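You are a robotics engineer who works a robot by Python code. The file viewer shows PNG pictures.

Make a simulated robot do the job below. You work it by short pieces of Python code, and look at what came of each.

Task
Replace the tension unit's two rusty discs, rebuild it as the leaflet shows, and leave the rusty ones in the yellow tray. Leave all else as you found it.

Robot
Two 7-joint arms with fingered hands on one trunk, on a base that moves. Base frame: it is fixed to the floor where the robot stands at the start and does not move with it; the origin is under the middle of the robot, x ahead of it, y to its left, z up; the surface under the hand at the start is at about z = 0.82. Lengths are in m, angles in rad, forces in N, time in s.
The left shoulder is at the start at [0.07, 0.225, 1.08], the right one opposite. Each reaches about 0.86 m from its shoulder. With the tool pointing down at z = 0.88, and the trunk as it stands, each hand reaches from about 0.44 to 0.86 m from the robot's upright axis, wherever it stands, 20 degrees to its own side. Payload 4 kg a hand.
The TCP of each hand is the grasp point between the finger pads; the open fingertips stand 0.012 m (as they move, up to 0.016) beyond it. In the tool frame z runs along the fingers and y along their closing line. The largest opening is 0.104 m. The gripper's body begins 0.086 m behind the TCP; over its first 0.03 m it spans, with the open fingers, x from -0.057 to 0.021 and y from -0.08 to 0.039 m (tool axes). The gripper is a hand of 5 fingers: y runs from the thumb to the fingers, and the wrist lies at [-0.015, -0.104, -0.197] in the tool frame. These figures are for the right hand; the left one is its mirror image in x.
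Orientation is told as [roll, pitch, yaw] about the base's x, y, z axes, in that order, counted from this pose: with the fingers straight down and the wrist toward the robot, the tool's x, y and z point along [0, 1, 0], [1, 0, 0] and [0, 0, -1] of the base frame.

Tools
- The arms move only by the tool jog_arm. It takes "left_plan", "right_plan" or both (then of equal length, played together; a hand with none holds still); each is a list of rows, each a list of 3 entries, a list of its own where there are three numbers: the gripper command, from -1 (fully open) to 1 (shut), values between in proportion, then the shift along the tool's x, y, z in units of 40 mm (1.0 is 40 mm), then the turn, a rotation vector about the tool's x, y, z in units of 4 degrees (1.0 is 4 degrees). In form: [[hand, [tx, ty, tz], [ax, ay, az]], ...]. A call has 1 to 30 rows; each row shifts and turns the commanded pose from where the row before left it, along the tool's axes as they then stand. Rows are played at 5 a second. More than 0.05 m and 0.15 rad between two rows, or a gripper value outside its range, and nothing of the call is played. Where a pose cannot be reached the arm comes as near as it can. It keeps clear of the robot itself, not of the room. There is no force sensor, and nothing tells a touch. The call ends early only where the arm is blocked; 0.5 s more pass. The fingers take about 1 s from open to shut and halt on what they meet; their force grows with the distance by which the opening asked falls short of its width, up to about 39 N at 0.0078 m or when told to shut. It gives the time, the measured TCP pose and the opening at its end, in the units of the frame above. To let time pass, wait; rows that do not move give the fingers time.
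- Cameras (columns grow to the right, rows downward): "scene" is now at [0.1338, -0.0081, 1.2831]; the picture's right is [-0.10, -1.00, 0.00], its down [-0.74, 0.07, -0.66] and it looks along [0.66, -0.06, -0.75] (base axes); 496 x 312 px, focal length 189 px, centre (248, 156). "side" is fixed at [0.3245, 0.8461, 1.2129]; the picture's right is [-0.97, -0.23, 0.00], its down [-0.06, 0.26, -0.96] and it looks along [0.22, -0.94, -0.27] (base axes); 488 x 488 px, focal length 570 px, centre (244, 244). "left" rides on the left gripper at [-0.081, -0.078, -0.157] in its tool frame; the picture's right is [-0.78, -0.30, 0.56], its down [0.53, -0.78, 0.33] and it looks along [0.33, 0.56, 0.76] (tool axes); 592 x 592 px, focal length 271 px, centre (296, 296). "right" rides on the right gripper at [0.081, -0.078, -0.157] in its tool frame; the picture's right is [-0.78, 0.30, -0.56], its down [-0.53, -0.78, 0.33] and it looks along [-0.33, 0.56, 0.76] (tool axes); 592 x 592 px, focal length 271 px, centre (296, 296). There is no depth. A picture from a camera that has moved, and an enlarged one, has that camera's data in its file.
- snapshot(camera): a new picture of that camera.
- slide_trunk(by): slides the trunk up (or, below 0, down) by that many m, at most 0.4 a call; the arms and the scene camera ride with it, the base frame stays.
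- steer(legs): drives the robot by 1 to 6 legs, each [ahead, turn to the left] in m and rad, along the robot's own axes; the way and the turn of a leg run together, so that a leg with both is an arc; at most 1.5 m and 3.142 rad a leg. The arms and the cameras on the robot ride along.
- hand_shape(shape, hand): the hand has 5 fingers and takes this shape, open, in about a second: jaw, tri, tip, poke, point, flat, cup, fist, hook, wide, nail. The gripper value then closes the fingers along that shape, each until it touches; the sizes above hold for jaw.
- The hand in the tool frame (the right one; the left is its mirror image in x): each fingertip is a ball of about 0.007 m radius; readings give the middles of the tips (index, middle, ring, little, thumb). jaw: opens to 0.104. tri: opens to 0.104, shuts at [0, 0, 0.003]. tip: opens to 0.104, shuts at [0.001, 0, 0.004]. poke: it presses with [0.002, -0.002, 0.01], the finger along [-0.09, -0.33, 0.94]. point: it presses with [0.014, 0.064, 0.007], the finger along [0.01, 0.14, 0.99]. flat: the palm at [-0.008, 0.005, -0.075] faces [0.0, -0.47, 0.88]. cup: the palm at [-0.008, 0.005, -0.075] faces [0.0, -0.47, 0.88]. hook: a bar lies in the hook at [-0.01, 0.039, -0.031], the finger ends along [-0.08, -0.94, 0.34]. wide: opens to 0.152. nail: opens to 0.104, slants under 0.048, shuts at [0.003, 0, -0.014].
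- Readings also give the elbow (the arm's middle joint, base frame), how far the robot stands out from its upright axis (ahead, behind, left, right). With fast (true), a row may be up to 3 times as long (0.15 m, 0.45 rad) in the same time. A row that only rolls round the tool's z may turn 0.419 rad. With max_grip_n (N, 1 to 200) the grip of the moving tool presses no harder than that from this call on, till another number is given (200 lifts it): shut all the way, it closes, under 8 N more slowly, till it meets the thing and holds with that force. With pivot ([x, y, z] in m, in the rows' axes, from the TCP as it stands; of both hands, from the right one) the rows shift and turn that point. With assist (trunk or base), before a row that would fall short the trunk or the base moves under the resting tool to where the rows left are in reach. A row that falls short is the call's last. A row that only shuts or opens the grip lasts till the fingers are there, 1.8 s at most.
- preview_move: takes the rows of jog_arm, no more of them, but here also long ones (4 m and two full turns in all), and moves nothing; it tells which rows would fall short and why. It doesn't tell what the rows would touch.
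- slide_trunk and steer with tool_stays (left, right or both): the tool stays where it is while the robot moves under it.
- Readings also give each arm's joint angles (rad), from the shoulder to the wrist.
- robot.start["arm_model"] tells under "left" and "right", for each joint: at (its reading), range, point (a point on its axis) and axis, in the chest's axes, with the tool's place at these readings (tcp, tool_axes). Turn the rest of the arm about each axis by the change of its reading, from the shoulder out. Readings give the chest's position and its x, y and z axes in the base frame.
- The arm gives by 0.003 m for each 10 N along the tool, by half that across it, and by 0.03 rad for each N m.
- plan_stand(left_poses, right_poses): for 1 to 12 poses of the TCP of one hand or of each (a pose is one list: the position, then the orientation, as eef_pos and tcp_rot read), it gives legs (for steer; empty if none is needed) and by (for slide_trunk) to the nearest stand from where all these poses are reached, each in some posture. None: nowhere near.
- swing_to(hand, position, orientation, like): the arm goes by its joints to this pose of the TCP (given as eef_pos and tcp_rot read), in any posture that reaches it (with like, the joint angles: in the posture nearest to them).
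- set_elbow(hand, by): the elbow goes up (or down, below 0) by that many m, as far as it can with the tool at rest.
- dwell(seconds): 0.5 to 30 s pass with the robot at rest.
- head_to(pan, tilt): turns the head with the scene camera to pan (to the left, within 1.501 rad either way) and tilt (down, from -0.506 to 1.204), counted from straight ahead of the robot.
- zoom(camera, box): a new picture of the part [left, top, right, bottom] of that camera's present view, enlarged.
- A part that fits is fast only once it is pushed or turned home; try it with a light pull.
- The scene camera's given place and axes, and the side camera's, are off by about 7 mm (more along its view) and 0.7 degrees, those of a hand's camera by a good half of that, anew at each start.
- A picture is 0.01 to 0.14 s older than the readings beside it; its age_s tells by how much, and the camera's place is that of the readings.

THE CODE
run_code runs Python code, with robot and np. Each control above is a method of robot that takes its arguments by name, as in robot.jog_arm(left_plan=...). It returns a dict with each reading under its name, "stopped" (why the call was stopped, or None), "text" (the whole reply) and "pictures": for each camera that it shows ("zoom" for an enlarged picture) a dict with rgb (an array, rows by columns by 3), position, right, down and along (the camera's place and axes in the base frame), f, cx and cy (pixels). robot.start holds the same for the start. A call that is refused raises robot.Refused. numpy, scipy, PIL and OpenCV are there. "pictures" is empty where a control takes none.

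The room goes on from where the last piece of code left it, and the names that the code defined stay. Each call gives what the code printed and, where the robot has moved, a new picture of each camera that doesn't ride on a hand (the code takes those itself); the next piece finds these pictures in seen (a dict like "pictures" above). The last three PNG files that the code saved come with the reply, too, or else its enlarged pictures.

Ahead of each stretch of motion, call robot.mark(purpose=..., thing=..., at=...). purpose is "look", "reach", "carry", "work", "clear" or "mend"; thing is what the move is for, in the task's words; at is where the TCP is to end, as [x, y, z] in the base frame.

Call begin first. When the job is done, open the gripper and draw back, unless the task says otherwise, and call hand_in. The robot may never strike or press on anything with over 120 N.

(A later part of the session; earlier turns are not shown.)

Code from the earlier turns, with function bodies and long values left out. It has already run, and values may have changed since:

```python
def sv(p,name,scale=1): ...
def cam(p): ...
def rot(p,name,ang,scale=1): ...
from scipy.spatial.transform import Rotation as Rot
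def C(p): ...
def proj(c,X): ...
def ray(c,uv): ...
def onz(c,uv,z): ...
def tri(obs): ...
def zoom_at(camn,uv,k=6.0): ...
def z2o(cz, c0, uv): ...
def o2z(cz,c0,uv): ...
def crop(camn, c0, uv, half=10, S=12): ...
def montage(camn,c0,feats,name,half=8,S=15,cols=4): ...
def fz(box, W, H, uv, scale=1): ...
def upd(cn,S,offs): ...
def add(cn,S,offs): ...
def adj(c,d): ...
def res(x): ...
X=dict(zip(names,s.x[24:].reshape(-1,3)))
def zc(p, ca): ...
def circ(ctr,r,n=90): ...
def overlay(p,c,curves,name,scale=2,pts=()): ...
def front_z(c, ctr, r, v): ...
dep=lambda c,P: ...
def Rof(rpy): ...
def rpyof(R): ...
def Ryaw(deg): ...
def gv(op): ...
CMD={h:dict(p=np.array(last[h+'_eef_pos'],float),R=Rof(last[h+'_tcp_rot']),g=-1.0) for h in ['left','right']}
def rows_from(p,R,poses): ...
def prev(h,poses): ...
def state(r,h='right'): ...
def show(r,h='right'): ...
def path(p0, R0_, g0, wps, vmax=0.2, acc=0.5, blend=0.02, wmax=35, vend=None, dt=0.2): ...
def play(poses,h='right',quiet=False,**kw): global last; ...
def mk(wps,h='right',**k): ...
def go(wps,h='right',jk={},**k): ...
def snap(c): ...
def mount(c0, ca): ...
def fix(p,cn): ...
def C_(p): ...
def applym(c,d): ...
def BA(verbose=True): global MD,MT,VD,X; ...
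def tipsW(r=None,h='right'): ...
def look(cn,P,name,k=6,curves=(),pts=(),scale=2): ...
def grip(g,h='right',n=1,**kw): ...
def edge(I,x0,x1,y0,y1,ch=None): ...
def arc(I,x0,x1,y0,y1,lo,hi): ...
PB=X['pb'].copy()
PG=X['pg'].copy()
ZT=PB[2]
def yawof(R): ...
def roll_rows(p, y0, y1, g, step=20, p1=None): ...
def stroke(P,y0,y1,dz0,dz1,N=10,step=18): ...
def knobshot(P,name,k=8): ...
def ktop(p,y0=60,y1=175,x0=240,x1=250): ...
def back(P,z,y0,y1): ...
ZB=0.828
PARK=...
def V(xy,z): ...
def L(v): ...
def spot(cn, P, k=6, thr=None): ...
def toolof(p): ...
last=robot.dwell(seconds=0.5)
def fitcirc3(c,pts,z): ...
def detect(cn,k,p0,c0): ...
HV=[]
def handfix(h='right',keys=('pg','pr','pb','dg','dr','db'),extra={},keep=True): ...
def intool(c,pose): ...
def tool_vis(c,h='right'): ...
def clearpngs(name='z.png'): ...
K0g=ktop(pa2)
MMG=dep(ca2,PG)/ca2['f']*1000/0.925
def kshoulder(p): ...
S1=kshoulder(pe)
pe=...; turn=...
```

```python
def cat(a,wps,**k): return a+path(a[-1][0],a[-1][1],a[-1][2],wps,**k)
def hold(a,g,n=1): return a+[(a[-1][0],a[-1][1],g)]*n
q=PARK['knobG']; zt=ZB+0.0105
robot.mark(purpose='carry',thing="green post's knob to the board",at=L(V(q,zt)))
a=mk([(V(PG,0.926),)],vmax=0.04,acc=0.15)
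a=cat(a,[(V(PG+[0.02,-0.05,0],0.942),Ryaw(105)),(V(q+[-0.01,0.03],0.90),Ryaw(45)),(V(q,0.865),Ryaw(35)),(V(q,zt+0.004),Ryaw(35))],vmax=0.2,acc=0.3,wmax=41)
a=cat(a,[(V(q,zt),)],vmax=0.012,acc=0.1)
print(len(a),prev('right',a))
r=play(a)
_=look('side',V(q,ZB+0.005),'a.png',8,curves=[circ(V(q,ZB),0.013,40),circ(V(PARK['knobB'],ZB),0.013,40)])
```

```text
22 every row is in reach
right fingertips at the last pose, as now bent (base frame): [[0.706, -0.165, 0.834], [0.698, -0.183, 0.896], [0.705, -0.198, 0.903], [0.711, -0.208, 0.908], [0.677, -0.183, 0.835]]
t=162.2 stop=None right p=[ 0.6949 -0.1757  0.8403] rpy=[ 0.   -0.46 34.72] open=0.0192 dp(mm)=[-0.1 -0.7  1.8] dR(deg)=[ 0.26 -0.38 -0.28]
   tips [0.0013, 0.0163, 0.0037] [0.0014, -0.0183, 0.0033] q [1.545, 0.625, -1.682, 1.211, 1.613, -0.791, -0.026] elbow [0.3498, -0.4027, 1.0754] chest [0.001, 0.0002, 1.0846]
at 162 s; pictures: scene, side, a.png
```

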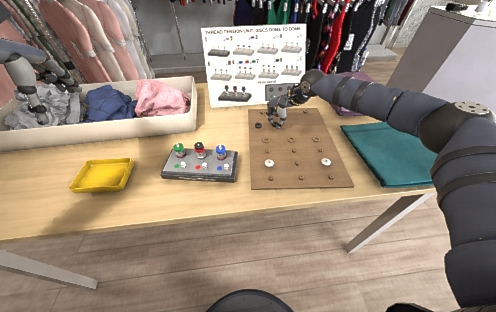

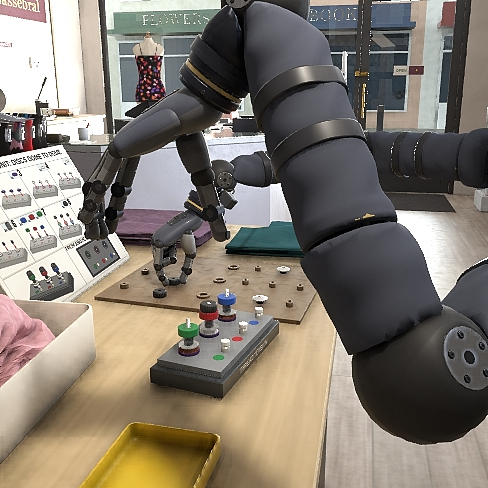

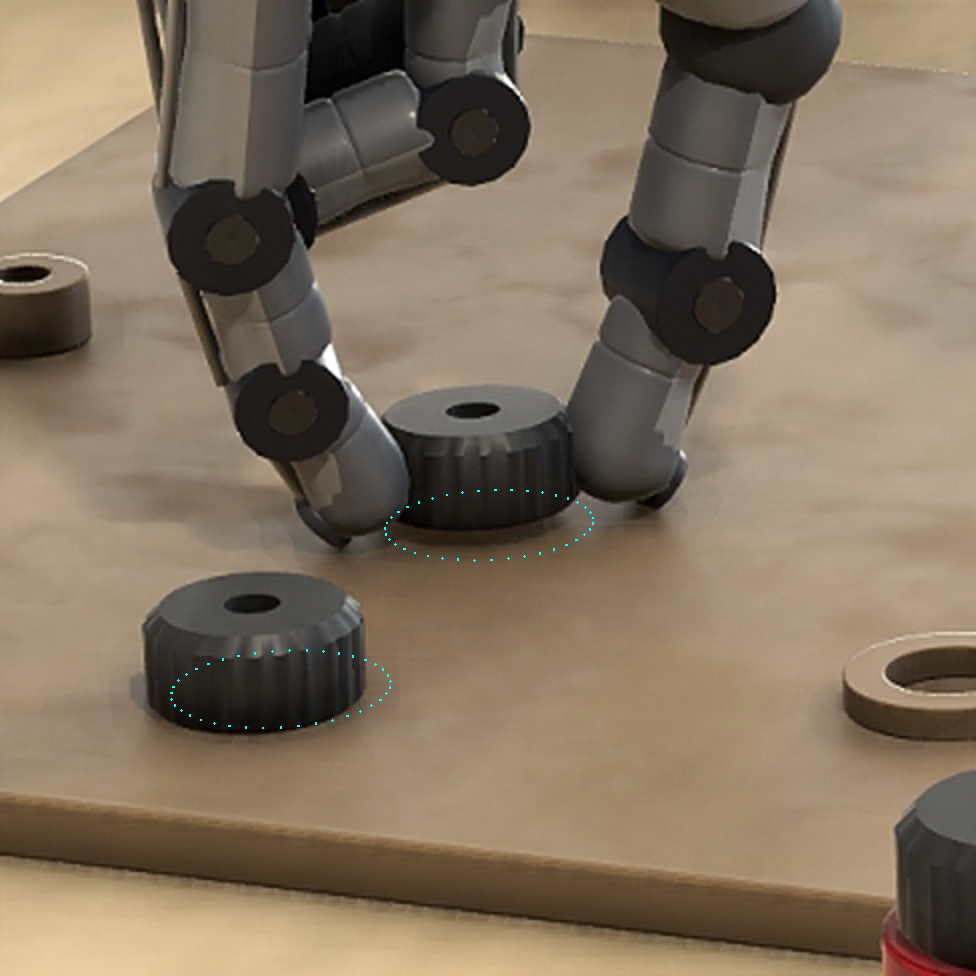

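```python
def Rt(yaw,tilt=0,h='right'): return Ryaw(yaw)@Rot.from_rotvec([0,np.radians(tilt if h=='right' else -tilt),0]).as_matrix()
p=CMD['right']['p']+[0,0,0.0005]
r=play([(p,CMD['right']['R'],gv(0.028)),(p,CMD['right']['R'],gv(0.040))],quiet=True)
zc_=ZT-0.0223+0.0112
def off(R,o=(0.0012,0,0)): return R@np.array(o)
Rg=Rt(20); tg=V(PG,zc_)-off(Rg)
robot.mark(purpose='reach',thing="green cap",at=L(tg))
a=mk([(V(q,0.895),Ryaw(35)),(V(PG+[0.04,-0.10,0],0.95),Ryaw(25),gv(0.043)),(V(tg,0.945),Rg),(V(tg,0.920),Rg)],vmax=0.2,acc=0.35,wmax=41)
a=cat(a,[(tg,)],vmax=0.05,acc=0.15)
r=play(a)
def vis(h='right',**k):
    c,p0=handfix(h,**k); tv,Rv=tool_vis(c,h); print('vis-cmd',np.round((tv-CMD[h]['p'])*1000,1),list(HV[-1]['obs'])); return c,tv,Rv
c,tv,Rv=vis()
_=look('side',PG+[0,0,-.015],'a.png',8,pts=[PG])
```

```text
t=168.6 stop=None right p=[0.5566 0.1538 0.8952] rpy=[ 0.  0. 20.] open=0.0418 dp(mm)=[0.6 0.7 0.1] dR(deg)=[ 0.  0. -0.]
   tips [-0.0003, 0.0276, 0.0048] [-0.0003, -0.0293, 0.0023] q [1.733, -0.024, -1.74, 1.415, 1.147, -1.155, 1.239] elbow [0.394, -0.1966, 1.1297] chest [-0.0, -0.0001, 1.0833]
vis-cmd [ 0.4  0.7 -0.2] ['pr', 'dg', 'dr', 'db']
at 169 s; pictures: scene, side, a.png
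```

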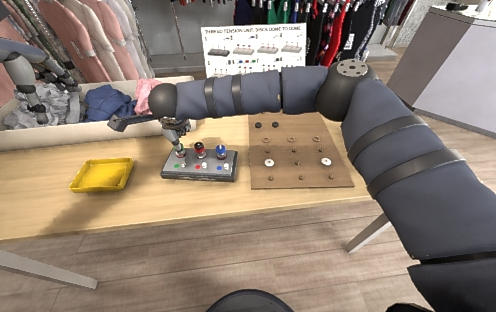

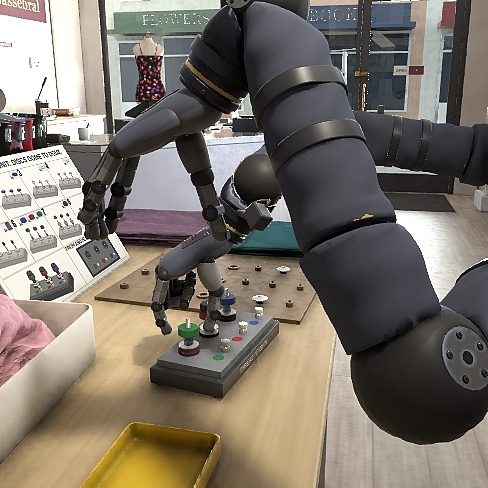

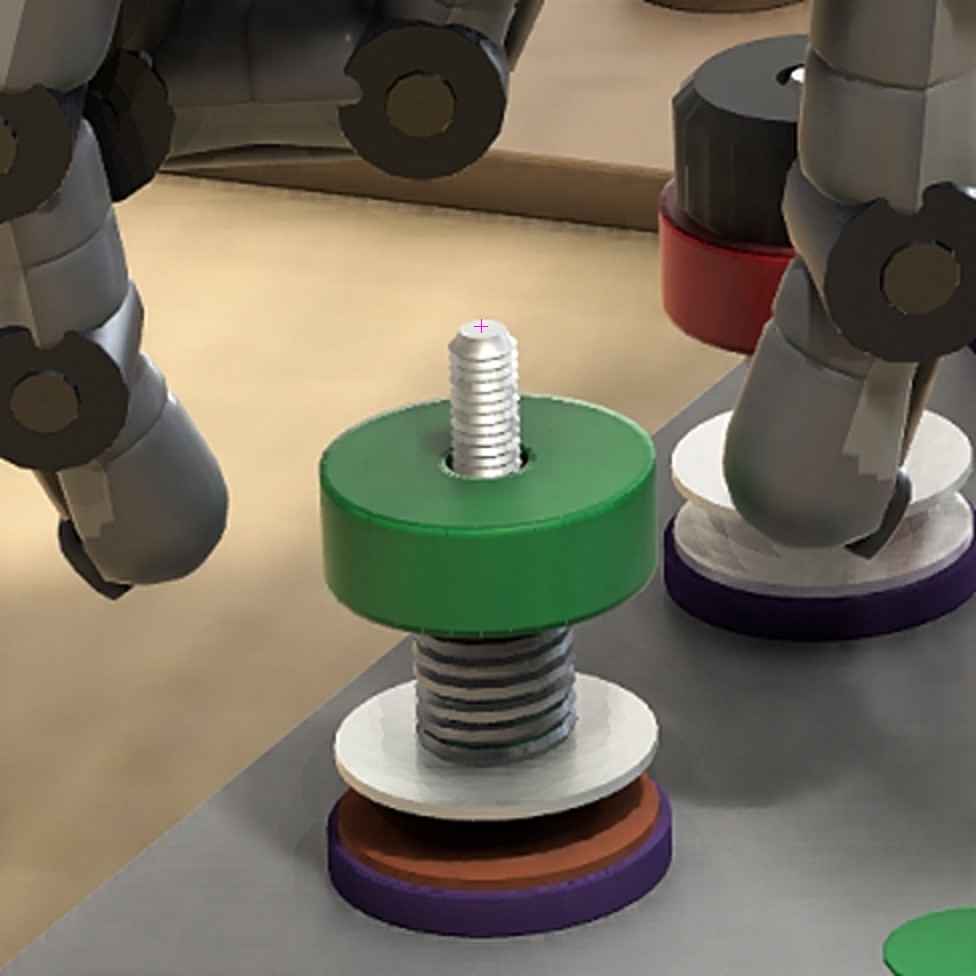

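```python
r=grip(1.0,max_grip_n=6)
_=look('side',PG+[0,0,-.015],'a.png',8,pts=[PG])
q=PARK['capG']; zt=ZB+0.0118
robot.mark(purpose='carry',thing="green cap to the board",at=L(V(q,zt)))
r=go([(V(tg,ZT+0.022),)],vmax=0.04,acc=0.15)
_=look('side',PG+[0,0,0],'b.png',8,pts=[PG])
_=look('right',PG+[0,0,0.015],'c.png',5,pts=[PG],scale=1.5)
```

```text
t=170.1 stop=None right p=[0.5563 0.1537 0.8954] rpy=[ 0.  0. 20.] open=0.0224 dp(mm)=[0.3 0.6 0.3] dR(deg)=[ 0.  0. -0.]
   tips [-0.0004, 0.0179, 0.004] [0.0, -0.0189, 0.0034] q [1.733, -0.024, -1.738, 1.415, 1.147, -1.157, 1.239] elbow [0.394, -0.1966, 1.1297] chest [-0.0001, -0.0001, 1.0833]
t=171.7 stop=None right p=[0.5569 0.1532 0.9273] rpy=[ 0.  0. 20.] open=0.0223 dp(mm)=[ 0.9  0.1 -0.9] dR(deg)=[ 0.  0. -0.]
   tips [-0.0002, 0.0183, 0.0039] [0.0, -0.0189, 0.0034] q [1.773, -0.023, -1.691, 1.403, 1.194, -1.199, 1.197] elbow [0.3935, -0.2012, 1.1483] chest [-0.0, 0.0, 1.0833]
at 172 s; pictures: scene, side, a.png, b.png, c.png
```

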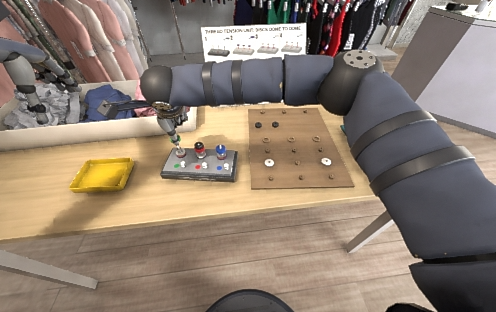

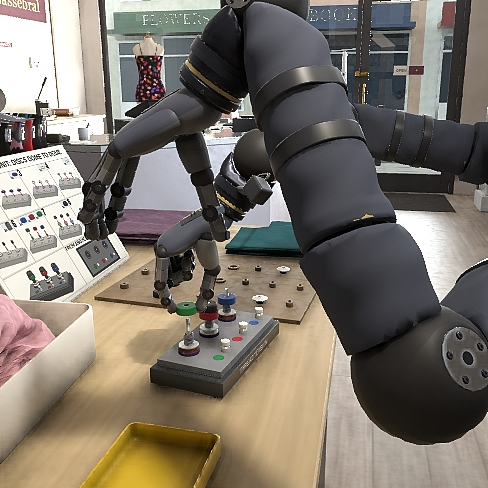

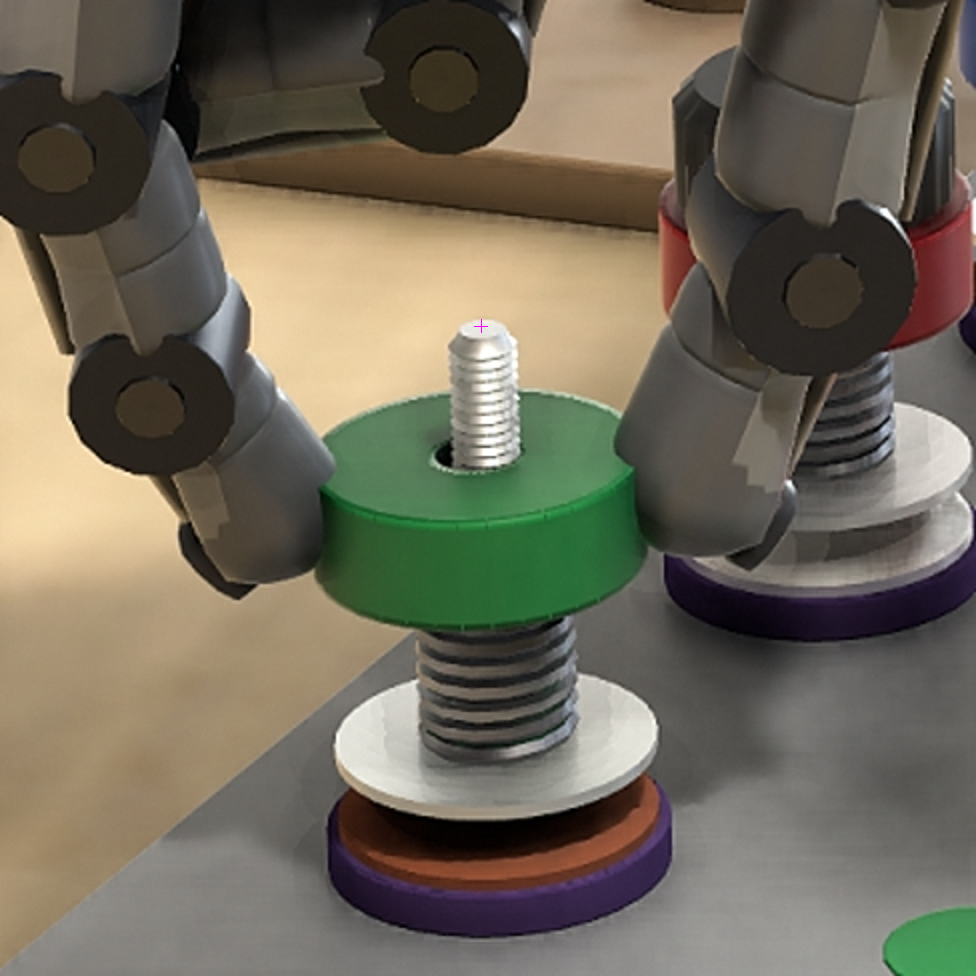

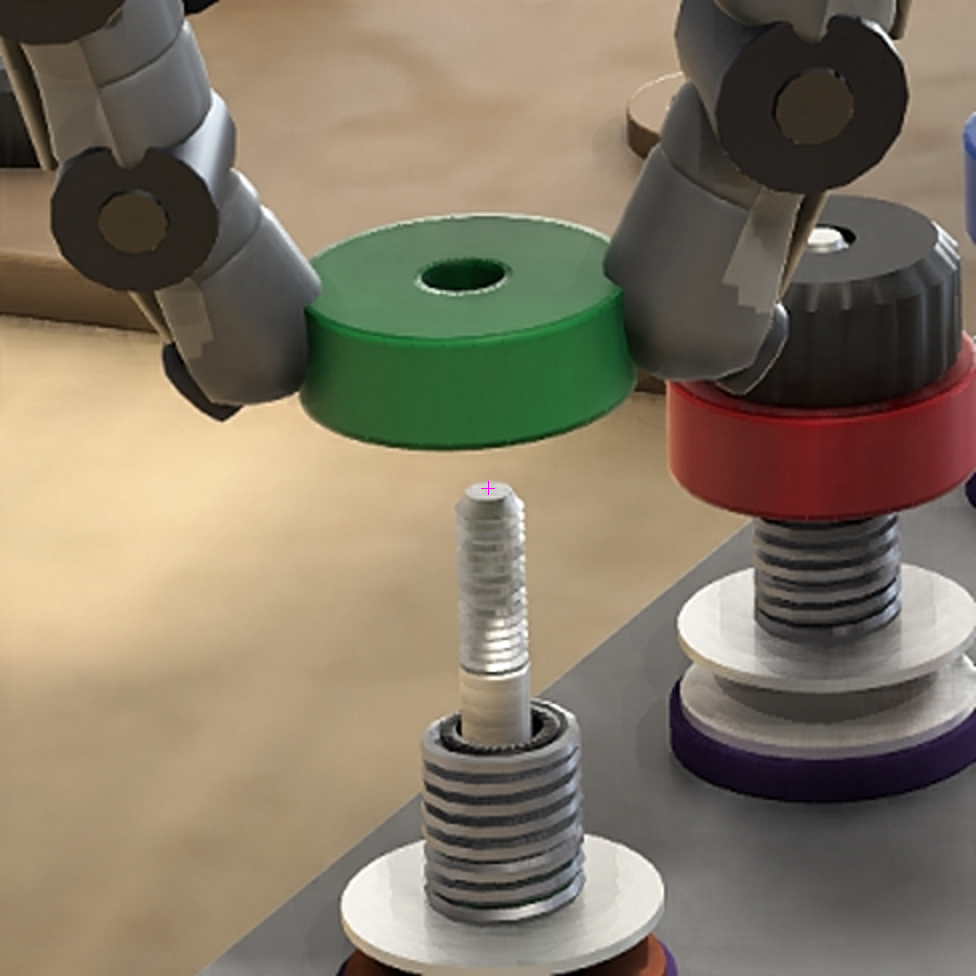

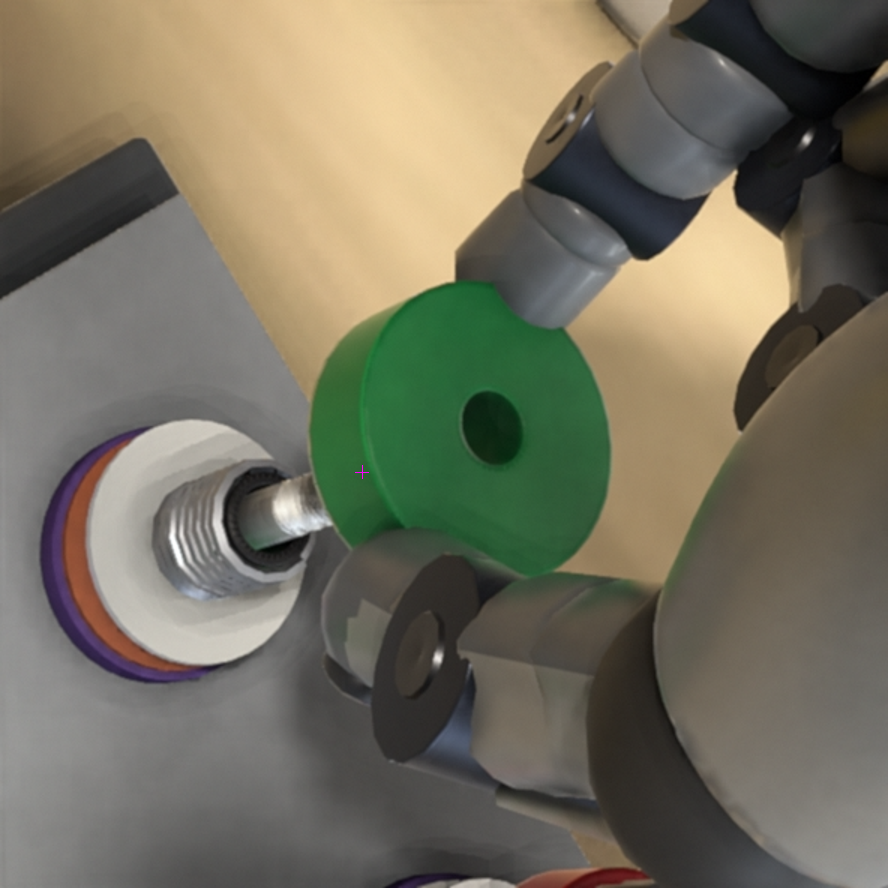

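```python
GO=(0.0012,0.001,0)
Rb=Rt(15)
a=mk([(V(PG+[0.03,-0.06,0],0.945),Rt(20)),(V(q+[-0.02,0.05],0.90),Rb),(V(q,0.865),Rb),(V(q,zt+0.004),Rb)],vmax=0.22,acc=0.35)
a=cat(a,[(V(q,zt),)],vmax=0.015,acc=0.1)
r=play(a)
_=look('side',V(q,ZB+0.005),'a.png',8,curves=[circ(V(q,ZB),0.0145,40)])
def release(op1,op2,h='right',**k):
    p,R=CMD[h]['p'],CMD[h]['R']; return play([(p,R,gv(op1)),(p,R,gv(op2))],h,quiet=True,**k)
release(0.031,0.043)
tb=V(PB,zc_)-off(Rb,GO)
robot.mark(purpose='reach',thing="blue cap",at=L(tb))
a=mk([(V(q,0.895),Rb),(V(PB+[0.04,-0.08,0],0.945),Rb),(V(tb,0.942),Rb),(V(tb,0.920),Rb)],vmax=0.22,acc=0.35)
a=cat(a,[(tb,)],vmax=0.05,acc=0.15)
r=play(a); c,tv,Rv=vis()
_=look('side',PB+[0,0,-.015],'b.png',8,pts=[PB])
```

```text
t=175.4 stop=None right p=[ 0.6845 -0.2937  0.8403] rpy=[ 0.23  0.11 14.9 ] open=0.0224 dp(mm)=[-0.5  1.3  0.5] dR(deg)=[ 0.19  0.17 -0.1 ]
   tips [0.0001, 0.0182, 0.0037] [0.0, -0.0189, 0.0034] q [1.557, 0.84, -1.705, 1.312, 1.426, -0.801, 0.293] elbow [0.3018, -0.4585, 1.08] chest [-0.0004, 0.0009, 1.0882]
t=181.4 stop=None right p=[0.532  0.0278 0.8942] rpy=[ 0.11  0.06 14.9 ] open=0.0431 dp(mm)=[-0.4  1.3 -0.9] dR(deg)=[ 0.1   0.08 -0.1 ]
   tips [0.0004, 0.0294, 0.0048] [-0.0009, -0.0299, 0.0028] q [1.742, 0.346, -1.728, 1.833, 1.066, -1.244, 1.358] elbow [0.3841, -0.3157, 1.1311] chest [0.0004, -0.0006, 1.081]
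vis-cmd [ 0.   1.8 -1.1] ['dg', 'dr', 'db']
at 181 s; pictures: scene, side, a.png, b.png
```

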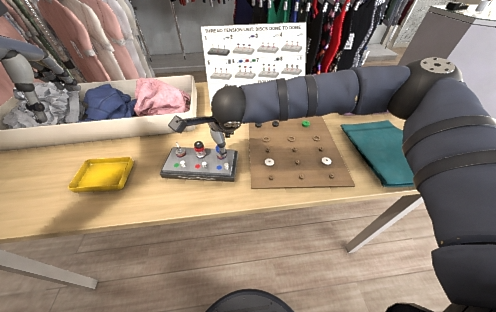

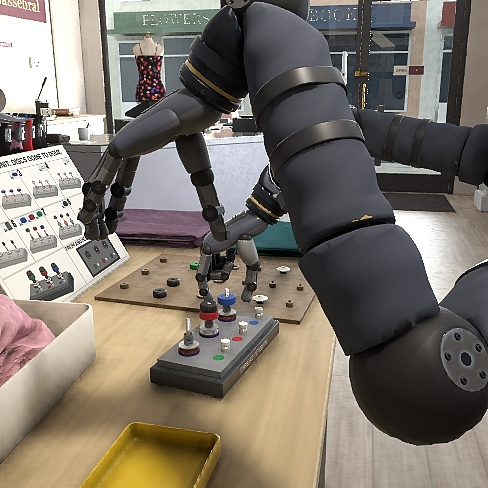

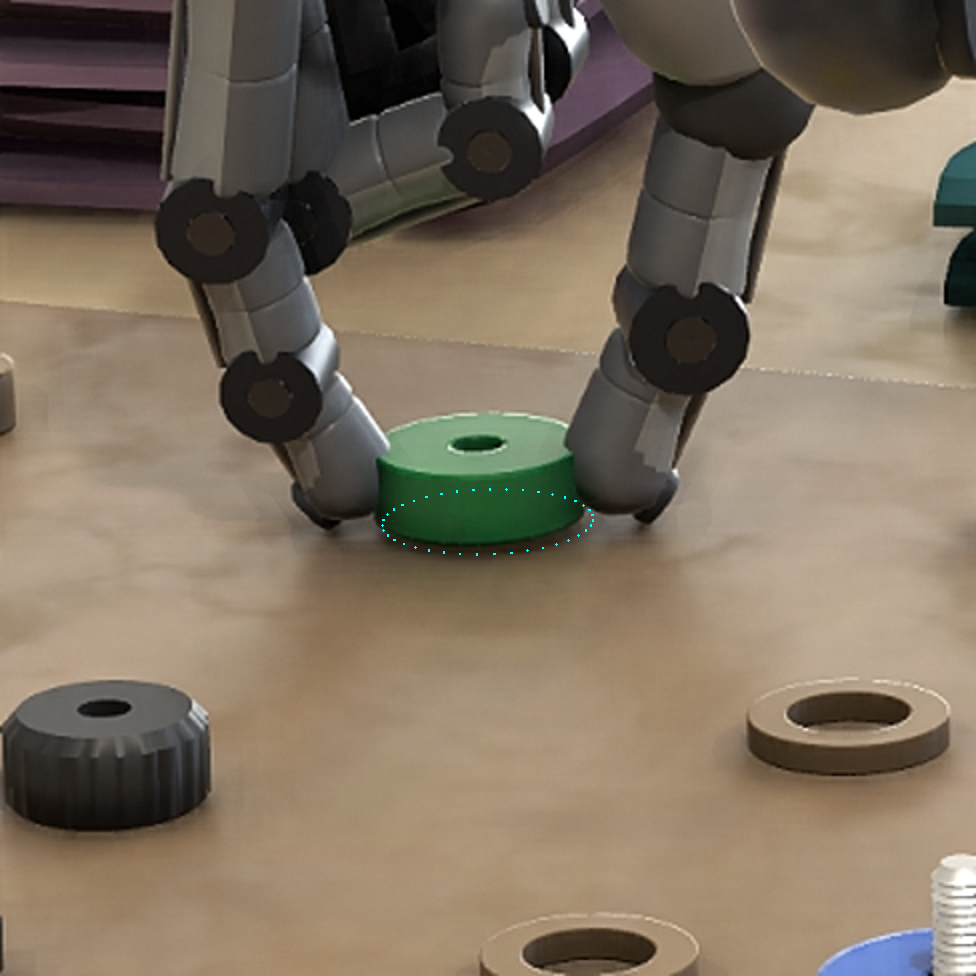

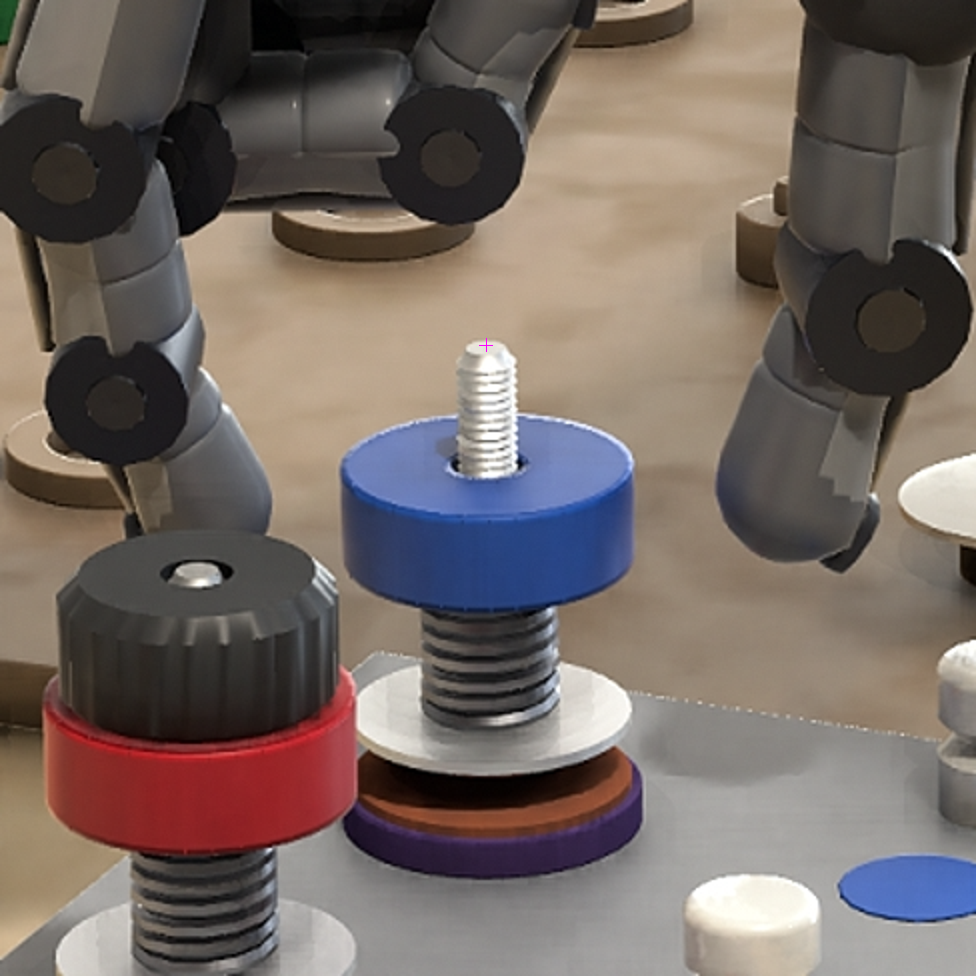

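```python
def nudge_close(d,N,h='right',op=None):
    p=CMD[h]['p']+np.asarray(d); R=CMD[h]['R']; g=CMD[h]['g'] if op is None else gv(op)
    return play([(p,R,g),(p,R,1.0)],h,max_grip_n=N)
r=nudge_close([0.0002,-0.0013,0.0009],4)
_=look('side',PB+[0,0,-.015],'a.png',8,pts=[PB])
q=PARK['capB']; zt=ZB+0.0116
robot.mark(purpose='carry',thing="blue cap to the board",at=L(V(q,zt)))
a=mk([(V(CMD['right']['p'],ZT+0.020),)],vmax=0.045,acc=0.2)
a=cat(a,[(V(PB+[0.02,-0.04,0],0.935),),(V(q+[-0.02,0.04],0.89),Rb),(V(q,0.865),Rb),(V(q,zt+0.004),Rb)],vmax=0.22,acc=0.35)
a=cat(a,[(V(q,zt),)],vmax=0.015,acc=0.1)
r=play(a)
_=look('side',V(q,ZB+0.005),'b.png',8,curves=[circ(V(q,ZB),0.0145,40)])
```

```text
t=183.0 stop=None right p=[0.5323 0.0267 0.8955] rpy=[ 0.11 -0.11 14.9 ] open=0.0189 dp(mm)=[-0.3  1.5 -0.5] dR(deg)=[ 0.14 -0.08 -0.1 ]
   tips [0.0008, 0.0181, 0.0053] [0.0006, -0.0203, 0.0029] q [1.744, 0.347, -1.726, 1.834, 1.068, -1.244, 1.356] elbow [0.3839, -0.318, 1.1299] chest [0.0005, -0.0006, 1.081]
t=187.0 stop=None right p=[ 0.6886 -0.2336  0.8414] rpy=[ 0.11 -0.11 14.9 ] open=0.0216 dp(mm)=[-1.4  1.4  1.8] dR(deg)=[ 0.14 -0.08 -0.1 ]
   tips [0.0001, 0.0164, 0.004] [0.0, -0.021, 0.0035] q [1.581, 0.74, -1.723, 1.342, 1.337, -0.831, 0.463] elbow [0.3271, -0.4312, 1.0778] chest [0.0002, -0.0006, 1.0811]
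at 187 s; pictures: scene, side, a.png, b.png
```

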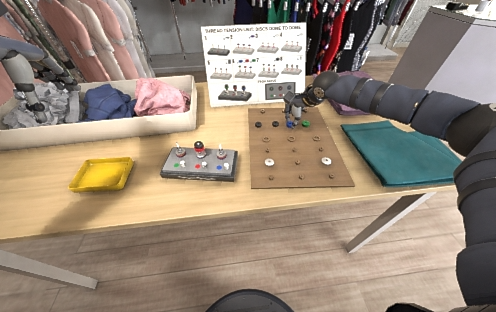

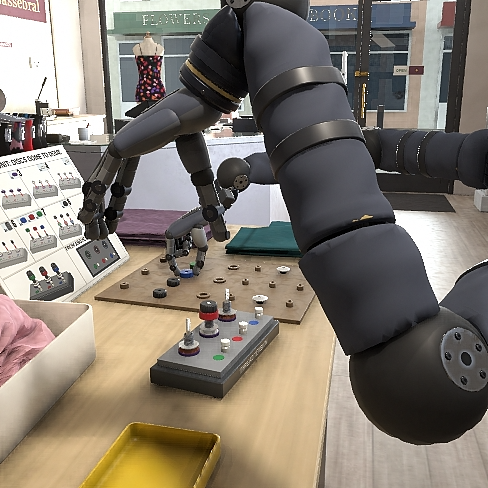

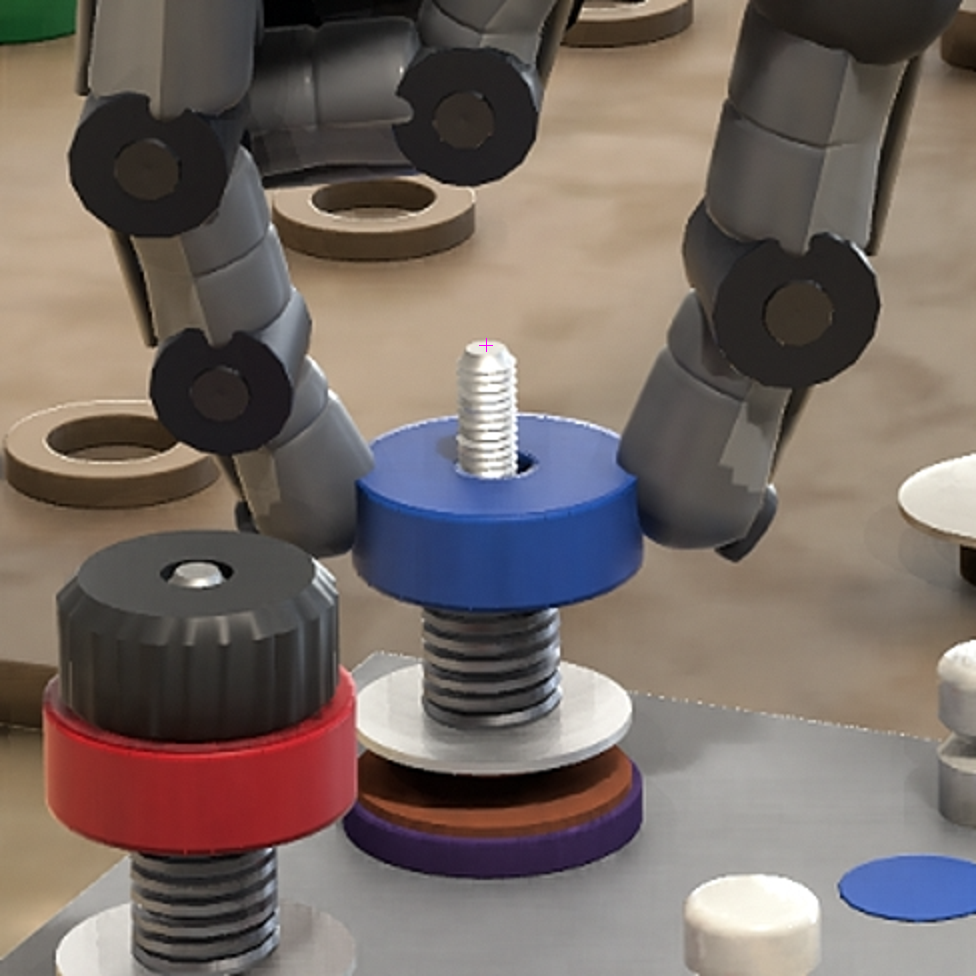

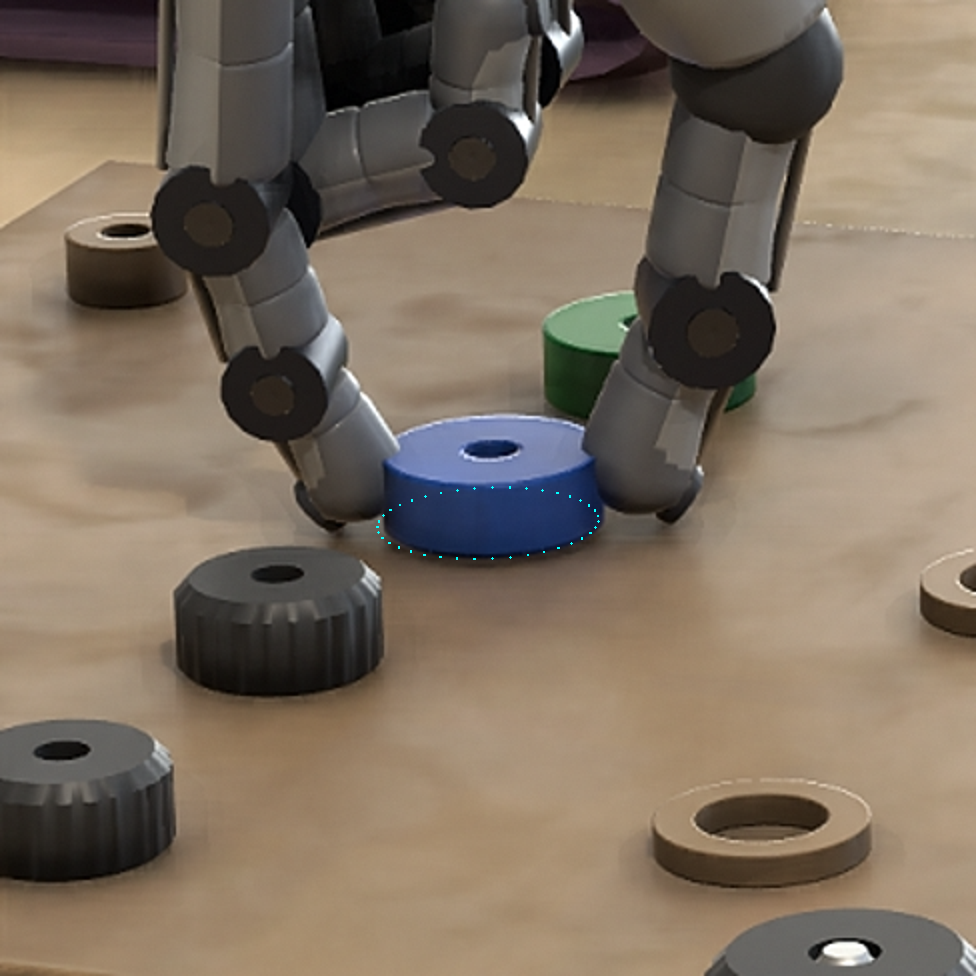

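```python
release(0.031,0.043)
PIN=np.array([0.0008,0,0.0037])
def tcp_for(ball,R,h='right'): return np.asarray(ball)-R@(PIN*np.array([1 if h=='right' else -1,1,1]))
Rs_=Rt(15,8); ZS=ZT-0.0383
ts=tcp_for(V(PB,ZS+0.0115),Rs_)
robot.mark(purpose='reach',thing="blue post's spring",at=L(ts))
a=mk([(V(q,0.895),Rb),(V(PB+[0.04,-0.08,0],0.942),Rs_,gv(0.030)),(V(ts,0.938),Rs_),(V(ts,0.918),Rs_)],vmax=0.22,acc=0.35)
a=cat(a,[(ts,)],vmax=0.05,acc=0.15)
r=play(a); c,tv,Rv=vis()
_=look('side',PB+[0,0,-.015],'a.png',8,pts=[PB])
_=look('right',PB+[0,0,-.015],'b.png',5,pts=[PB],scale=1.5)
_=look('scene',PB+[0,0,-.015],'c.png',8,pts=[PB])
```

```text
t=193.0 stop=None right p=[0.5325 0.028  0.8821] rpy=[ 7.91  0.23 14.73] open=0.0295 dp(mm)=[-0.9  1.3 -0.9] dR(deg)=[-0.15  0.2  -0.27]
   tips [-0.0002, 0.022, 0.0042] [0.0001, -0.0234, 0.003] q [1.7, 0.417, -1.728, 1.852, 1.058, -1.115, 1.389] elbow [0.3764, -0.3388, 1.1146] chest [0.0001, -0.0001, 1.0788]
vis-cmd [-0.5  1.6 -1.6] ['dg', 'dr', 'db']
at 193 s; pictures: scene, side, a.png, b.png, c.png
```

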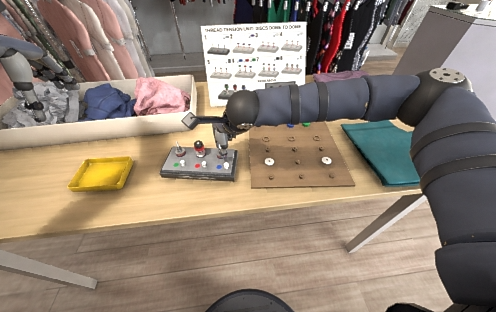

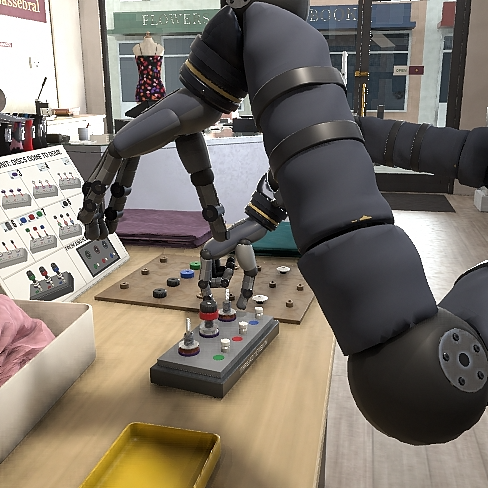

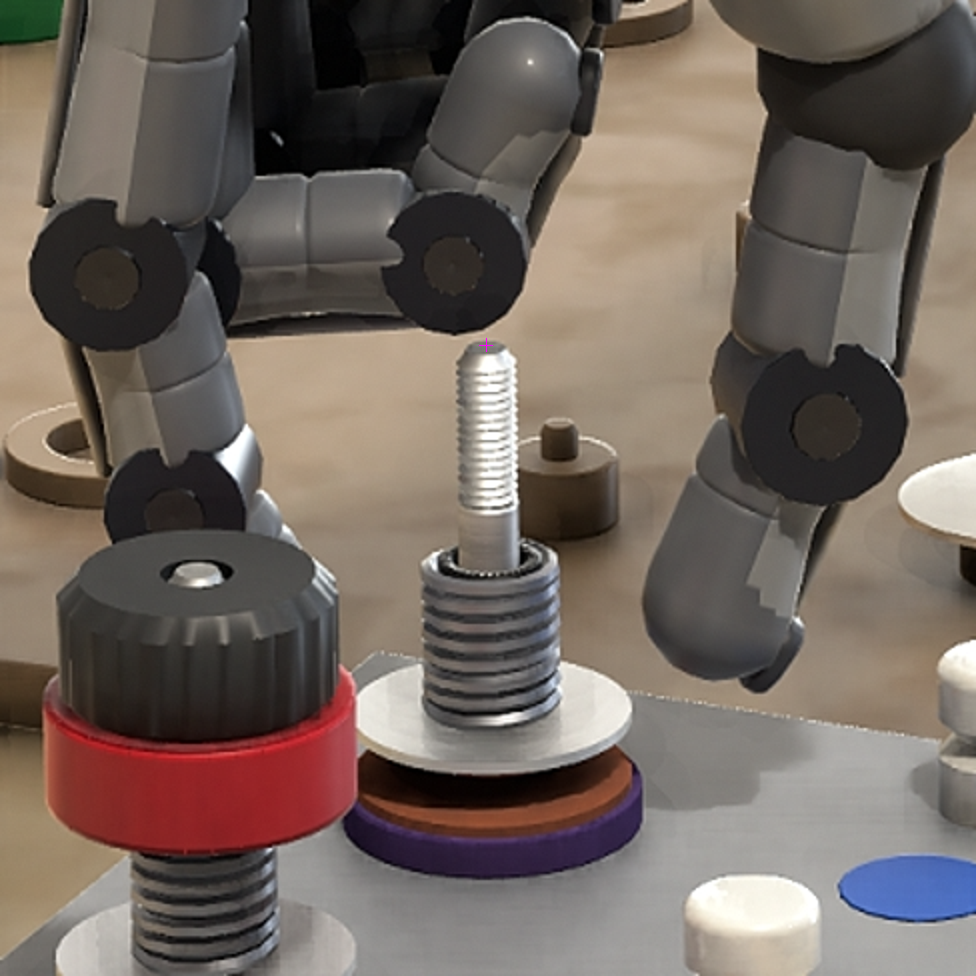

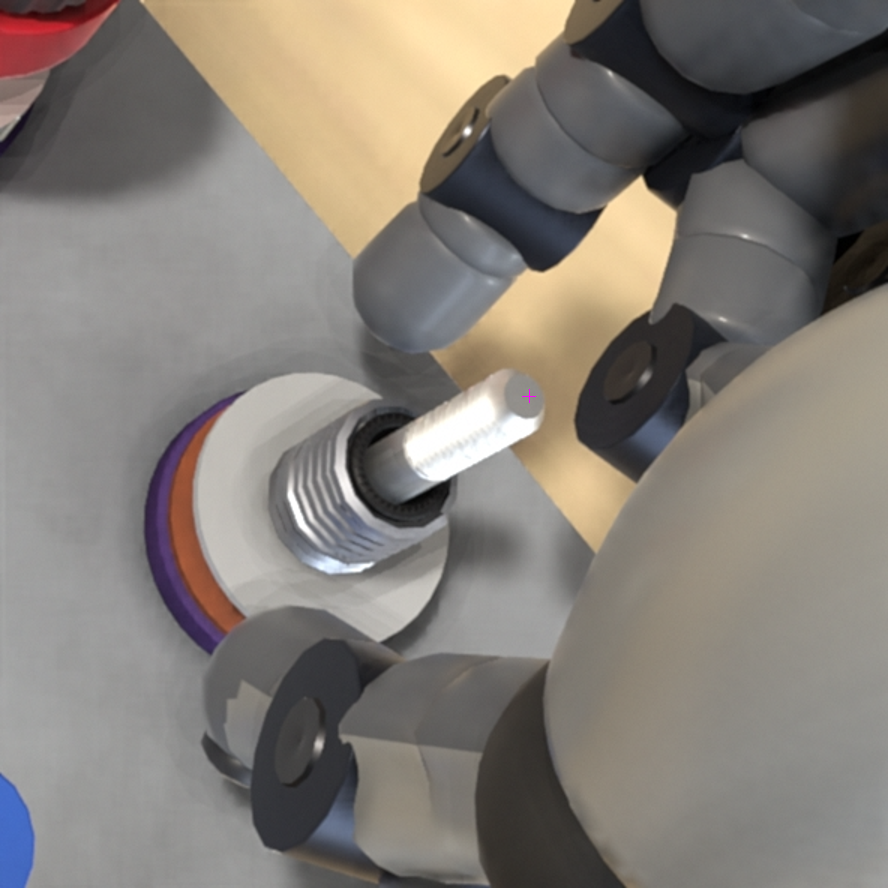

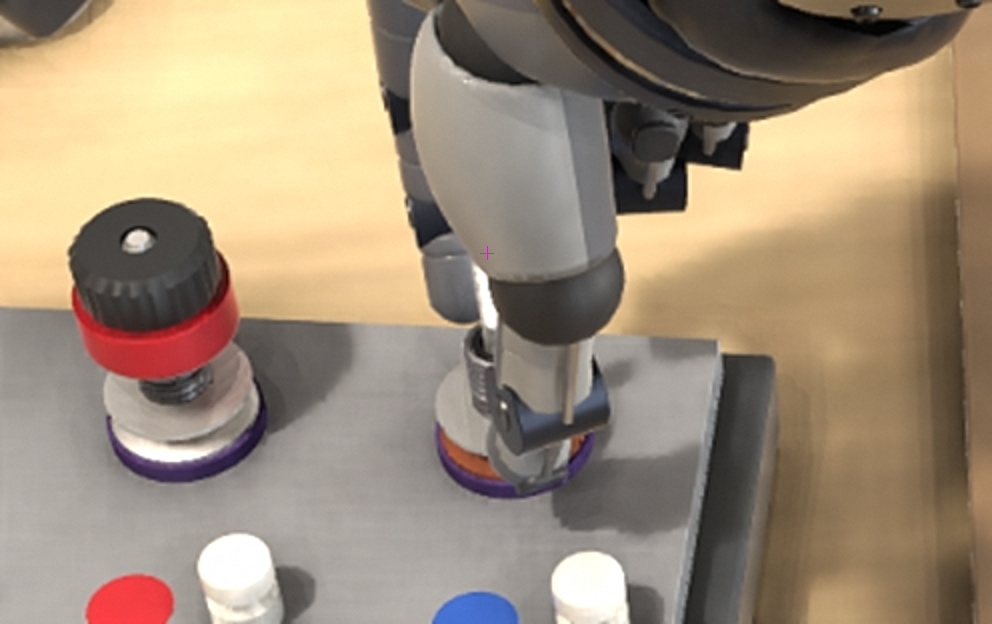

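```python
r=nudge_close([0.0006,-0.0011,0.0010],4)
_=look('side',PB+[0,0,-.015],'a.png',8,pts=[PB])
GR=dict(p=state(last)[0].copy())
dS=state(last)[0]-V(PB,ZS)   # TCP minus spring's bottom centre
print(dS)
q=X['r1']
robot.mark(purpose='carry',thing="blue post's spring to its ring seat",at=L(V(q,ZB)+dS))
a=mk([(CMD['right']['p']+[0,0,0.044],)],vmax=0.05,acc=0.2)
hv=V(q,ZB+0.008)+dS
a=cat(a,[(V(PB+[0.015,-0.04,0],0.937),),(V(hv+[-0.005,0.04,0],0.90),),(V(hv,0.875),),(hv,)],vmax=0.2,acc=0.3)
r=play(a)
def ringc(q): return [circ(V(q,ZB+0.0038),0.013,50),circ(V(q,ZB+0.0038),0.008,36)]
_=look('side',V(q,ZB+0.012),'b.png',10,curves=ringc(q))
_=look('right',V(q,ZB+0.012),'c.png',6,curves=ringc(q),scale=1.5)
```

```text
t=194.9 stop=None right p=[0.5352 0.0261 0.8837] rpy=[ 7.91  0.23 14.73] open=0.0086 dp(mm)=[ 1.2  0.5 -0.3] dR(deg)=[-0.15  0.2  -0.27]
   tips [0.0005, 0.0099, 0.0038] [-0.0002, -0.0136, 0.0025] q [1.702, 0.419, -1.726, 1.85, 1.061, -1.114, 1.384] elbow [0.3772, -0.3431, 1.1179] chest [-0.0, -0.0001, 1.0788]
[ 0.00214837 -0.00181663  0.0157618 ]
t=198.8 stop=None right p=[ 0.6138 -0.2199  0.853 ] rpy=[ 7.91  0.23 14.73] open=0.0091 dp(mm)=[-0.9 -0.2  1.2] dR(deg)=[-0.15  0.2  -0.27]
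   tips [0.0006, 0.0106, 0.0038] [0.001, -0.013, 0.0031] q [1.62, 0.934, -1.731, 1.672, 1.346, -0.829, 0.63] elbow [0.282, -0.4762, 1.0871] chest [-0.0, -0.0002, 1.0783]
at 199 s; pictures: scene, side, a.png, b.png, c.png
```

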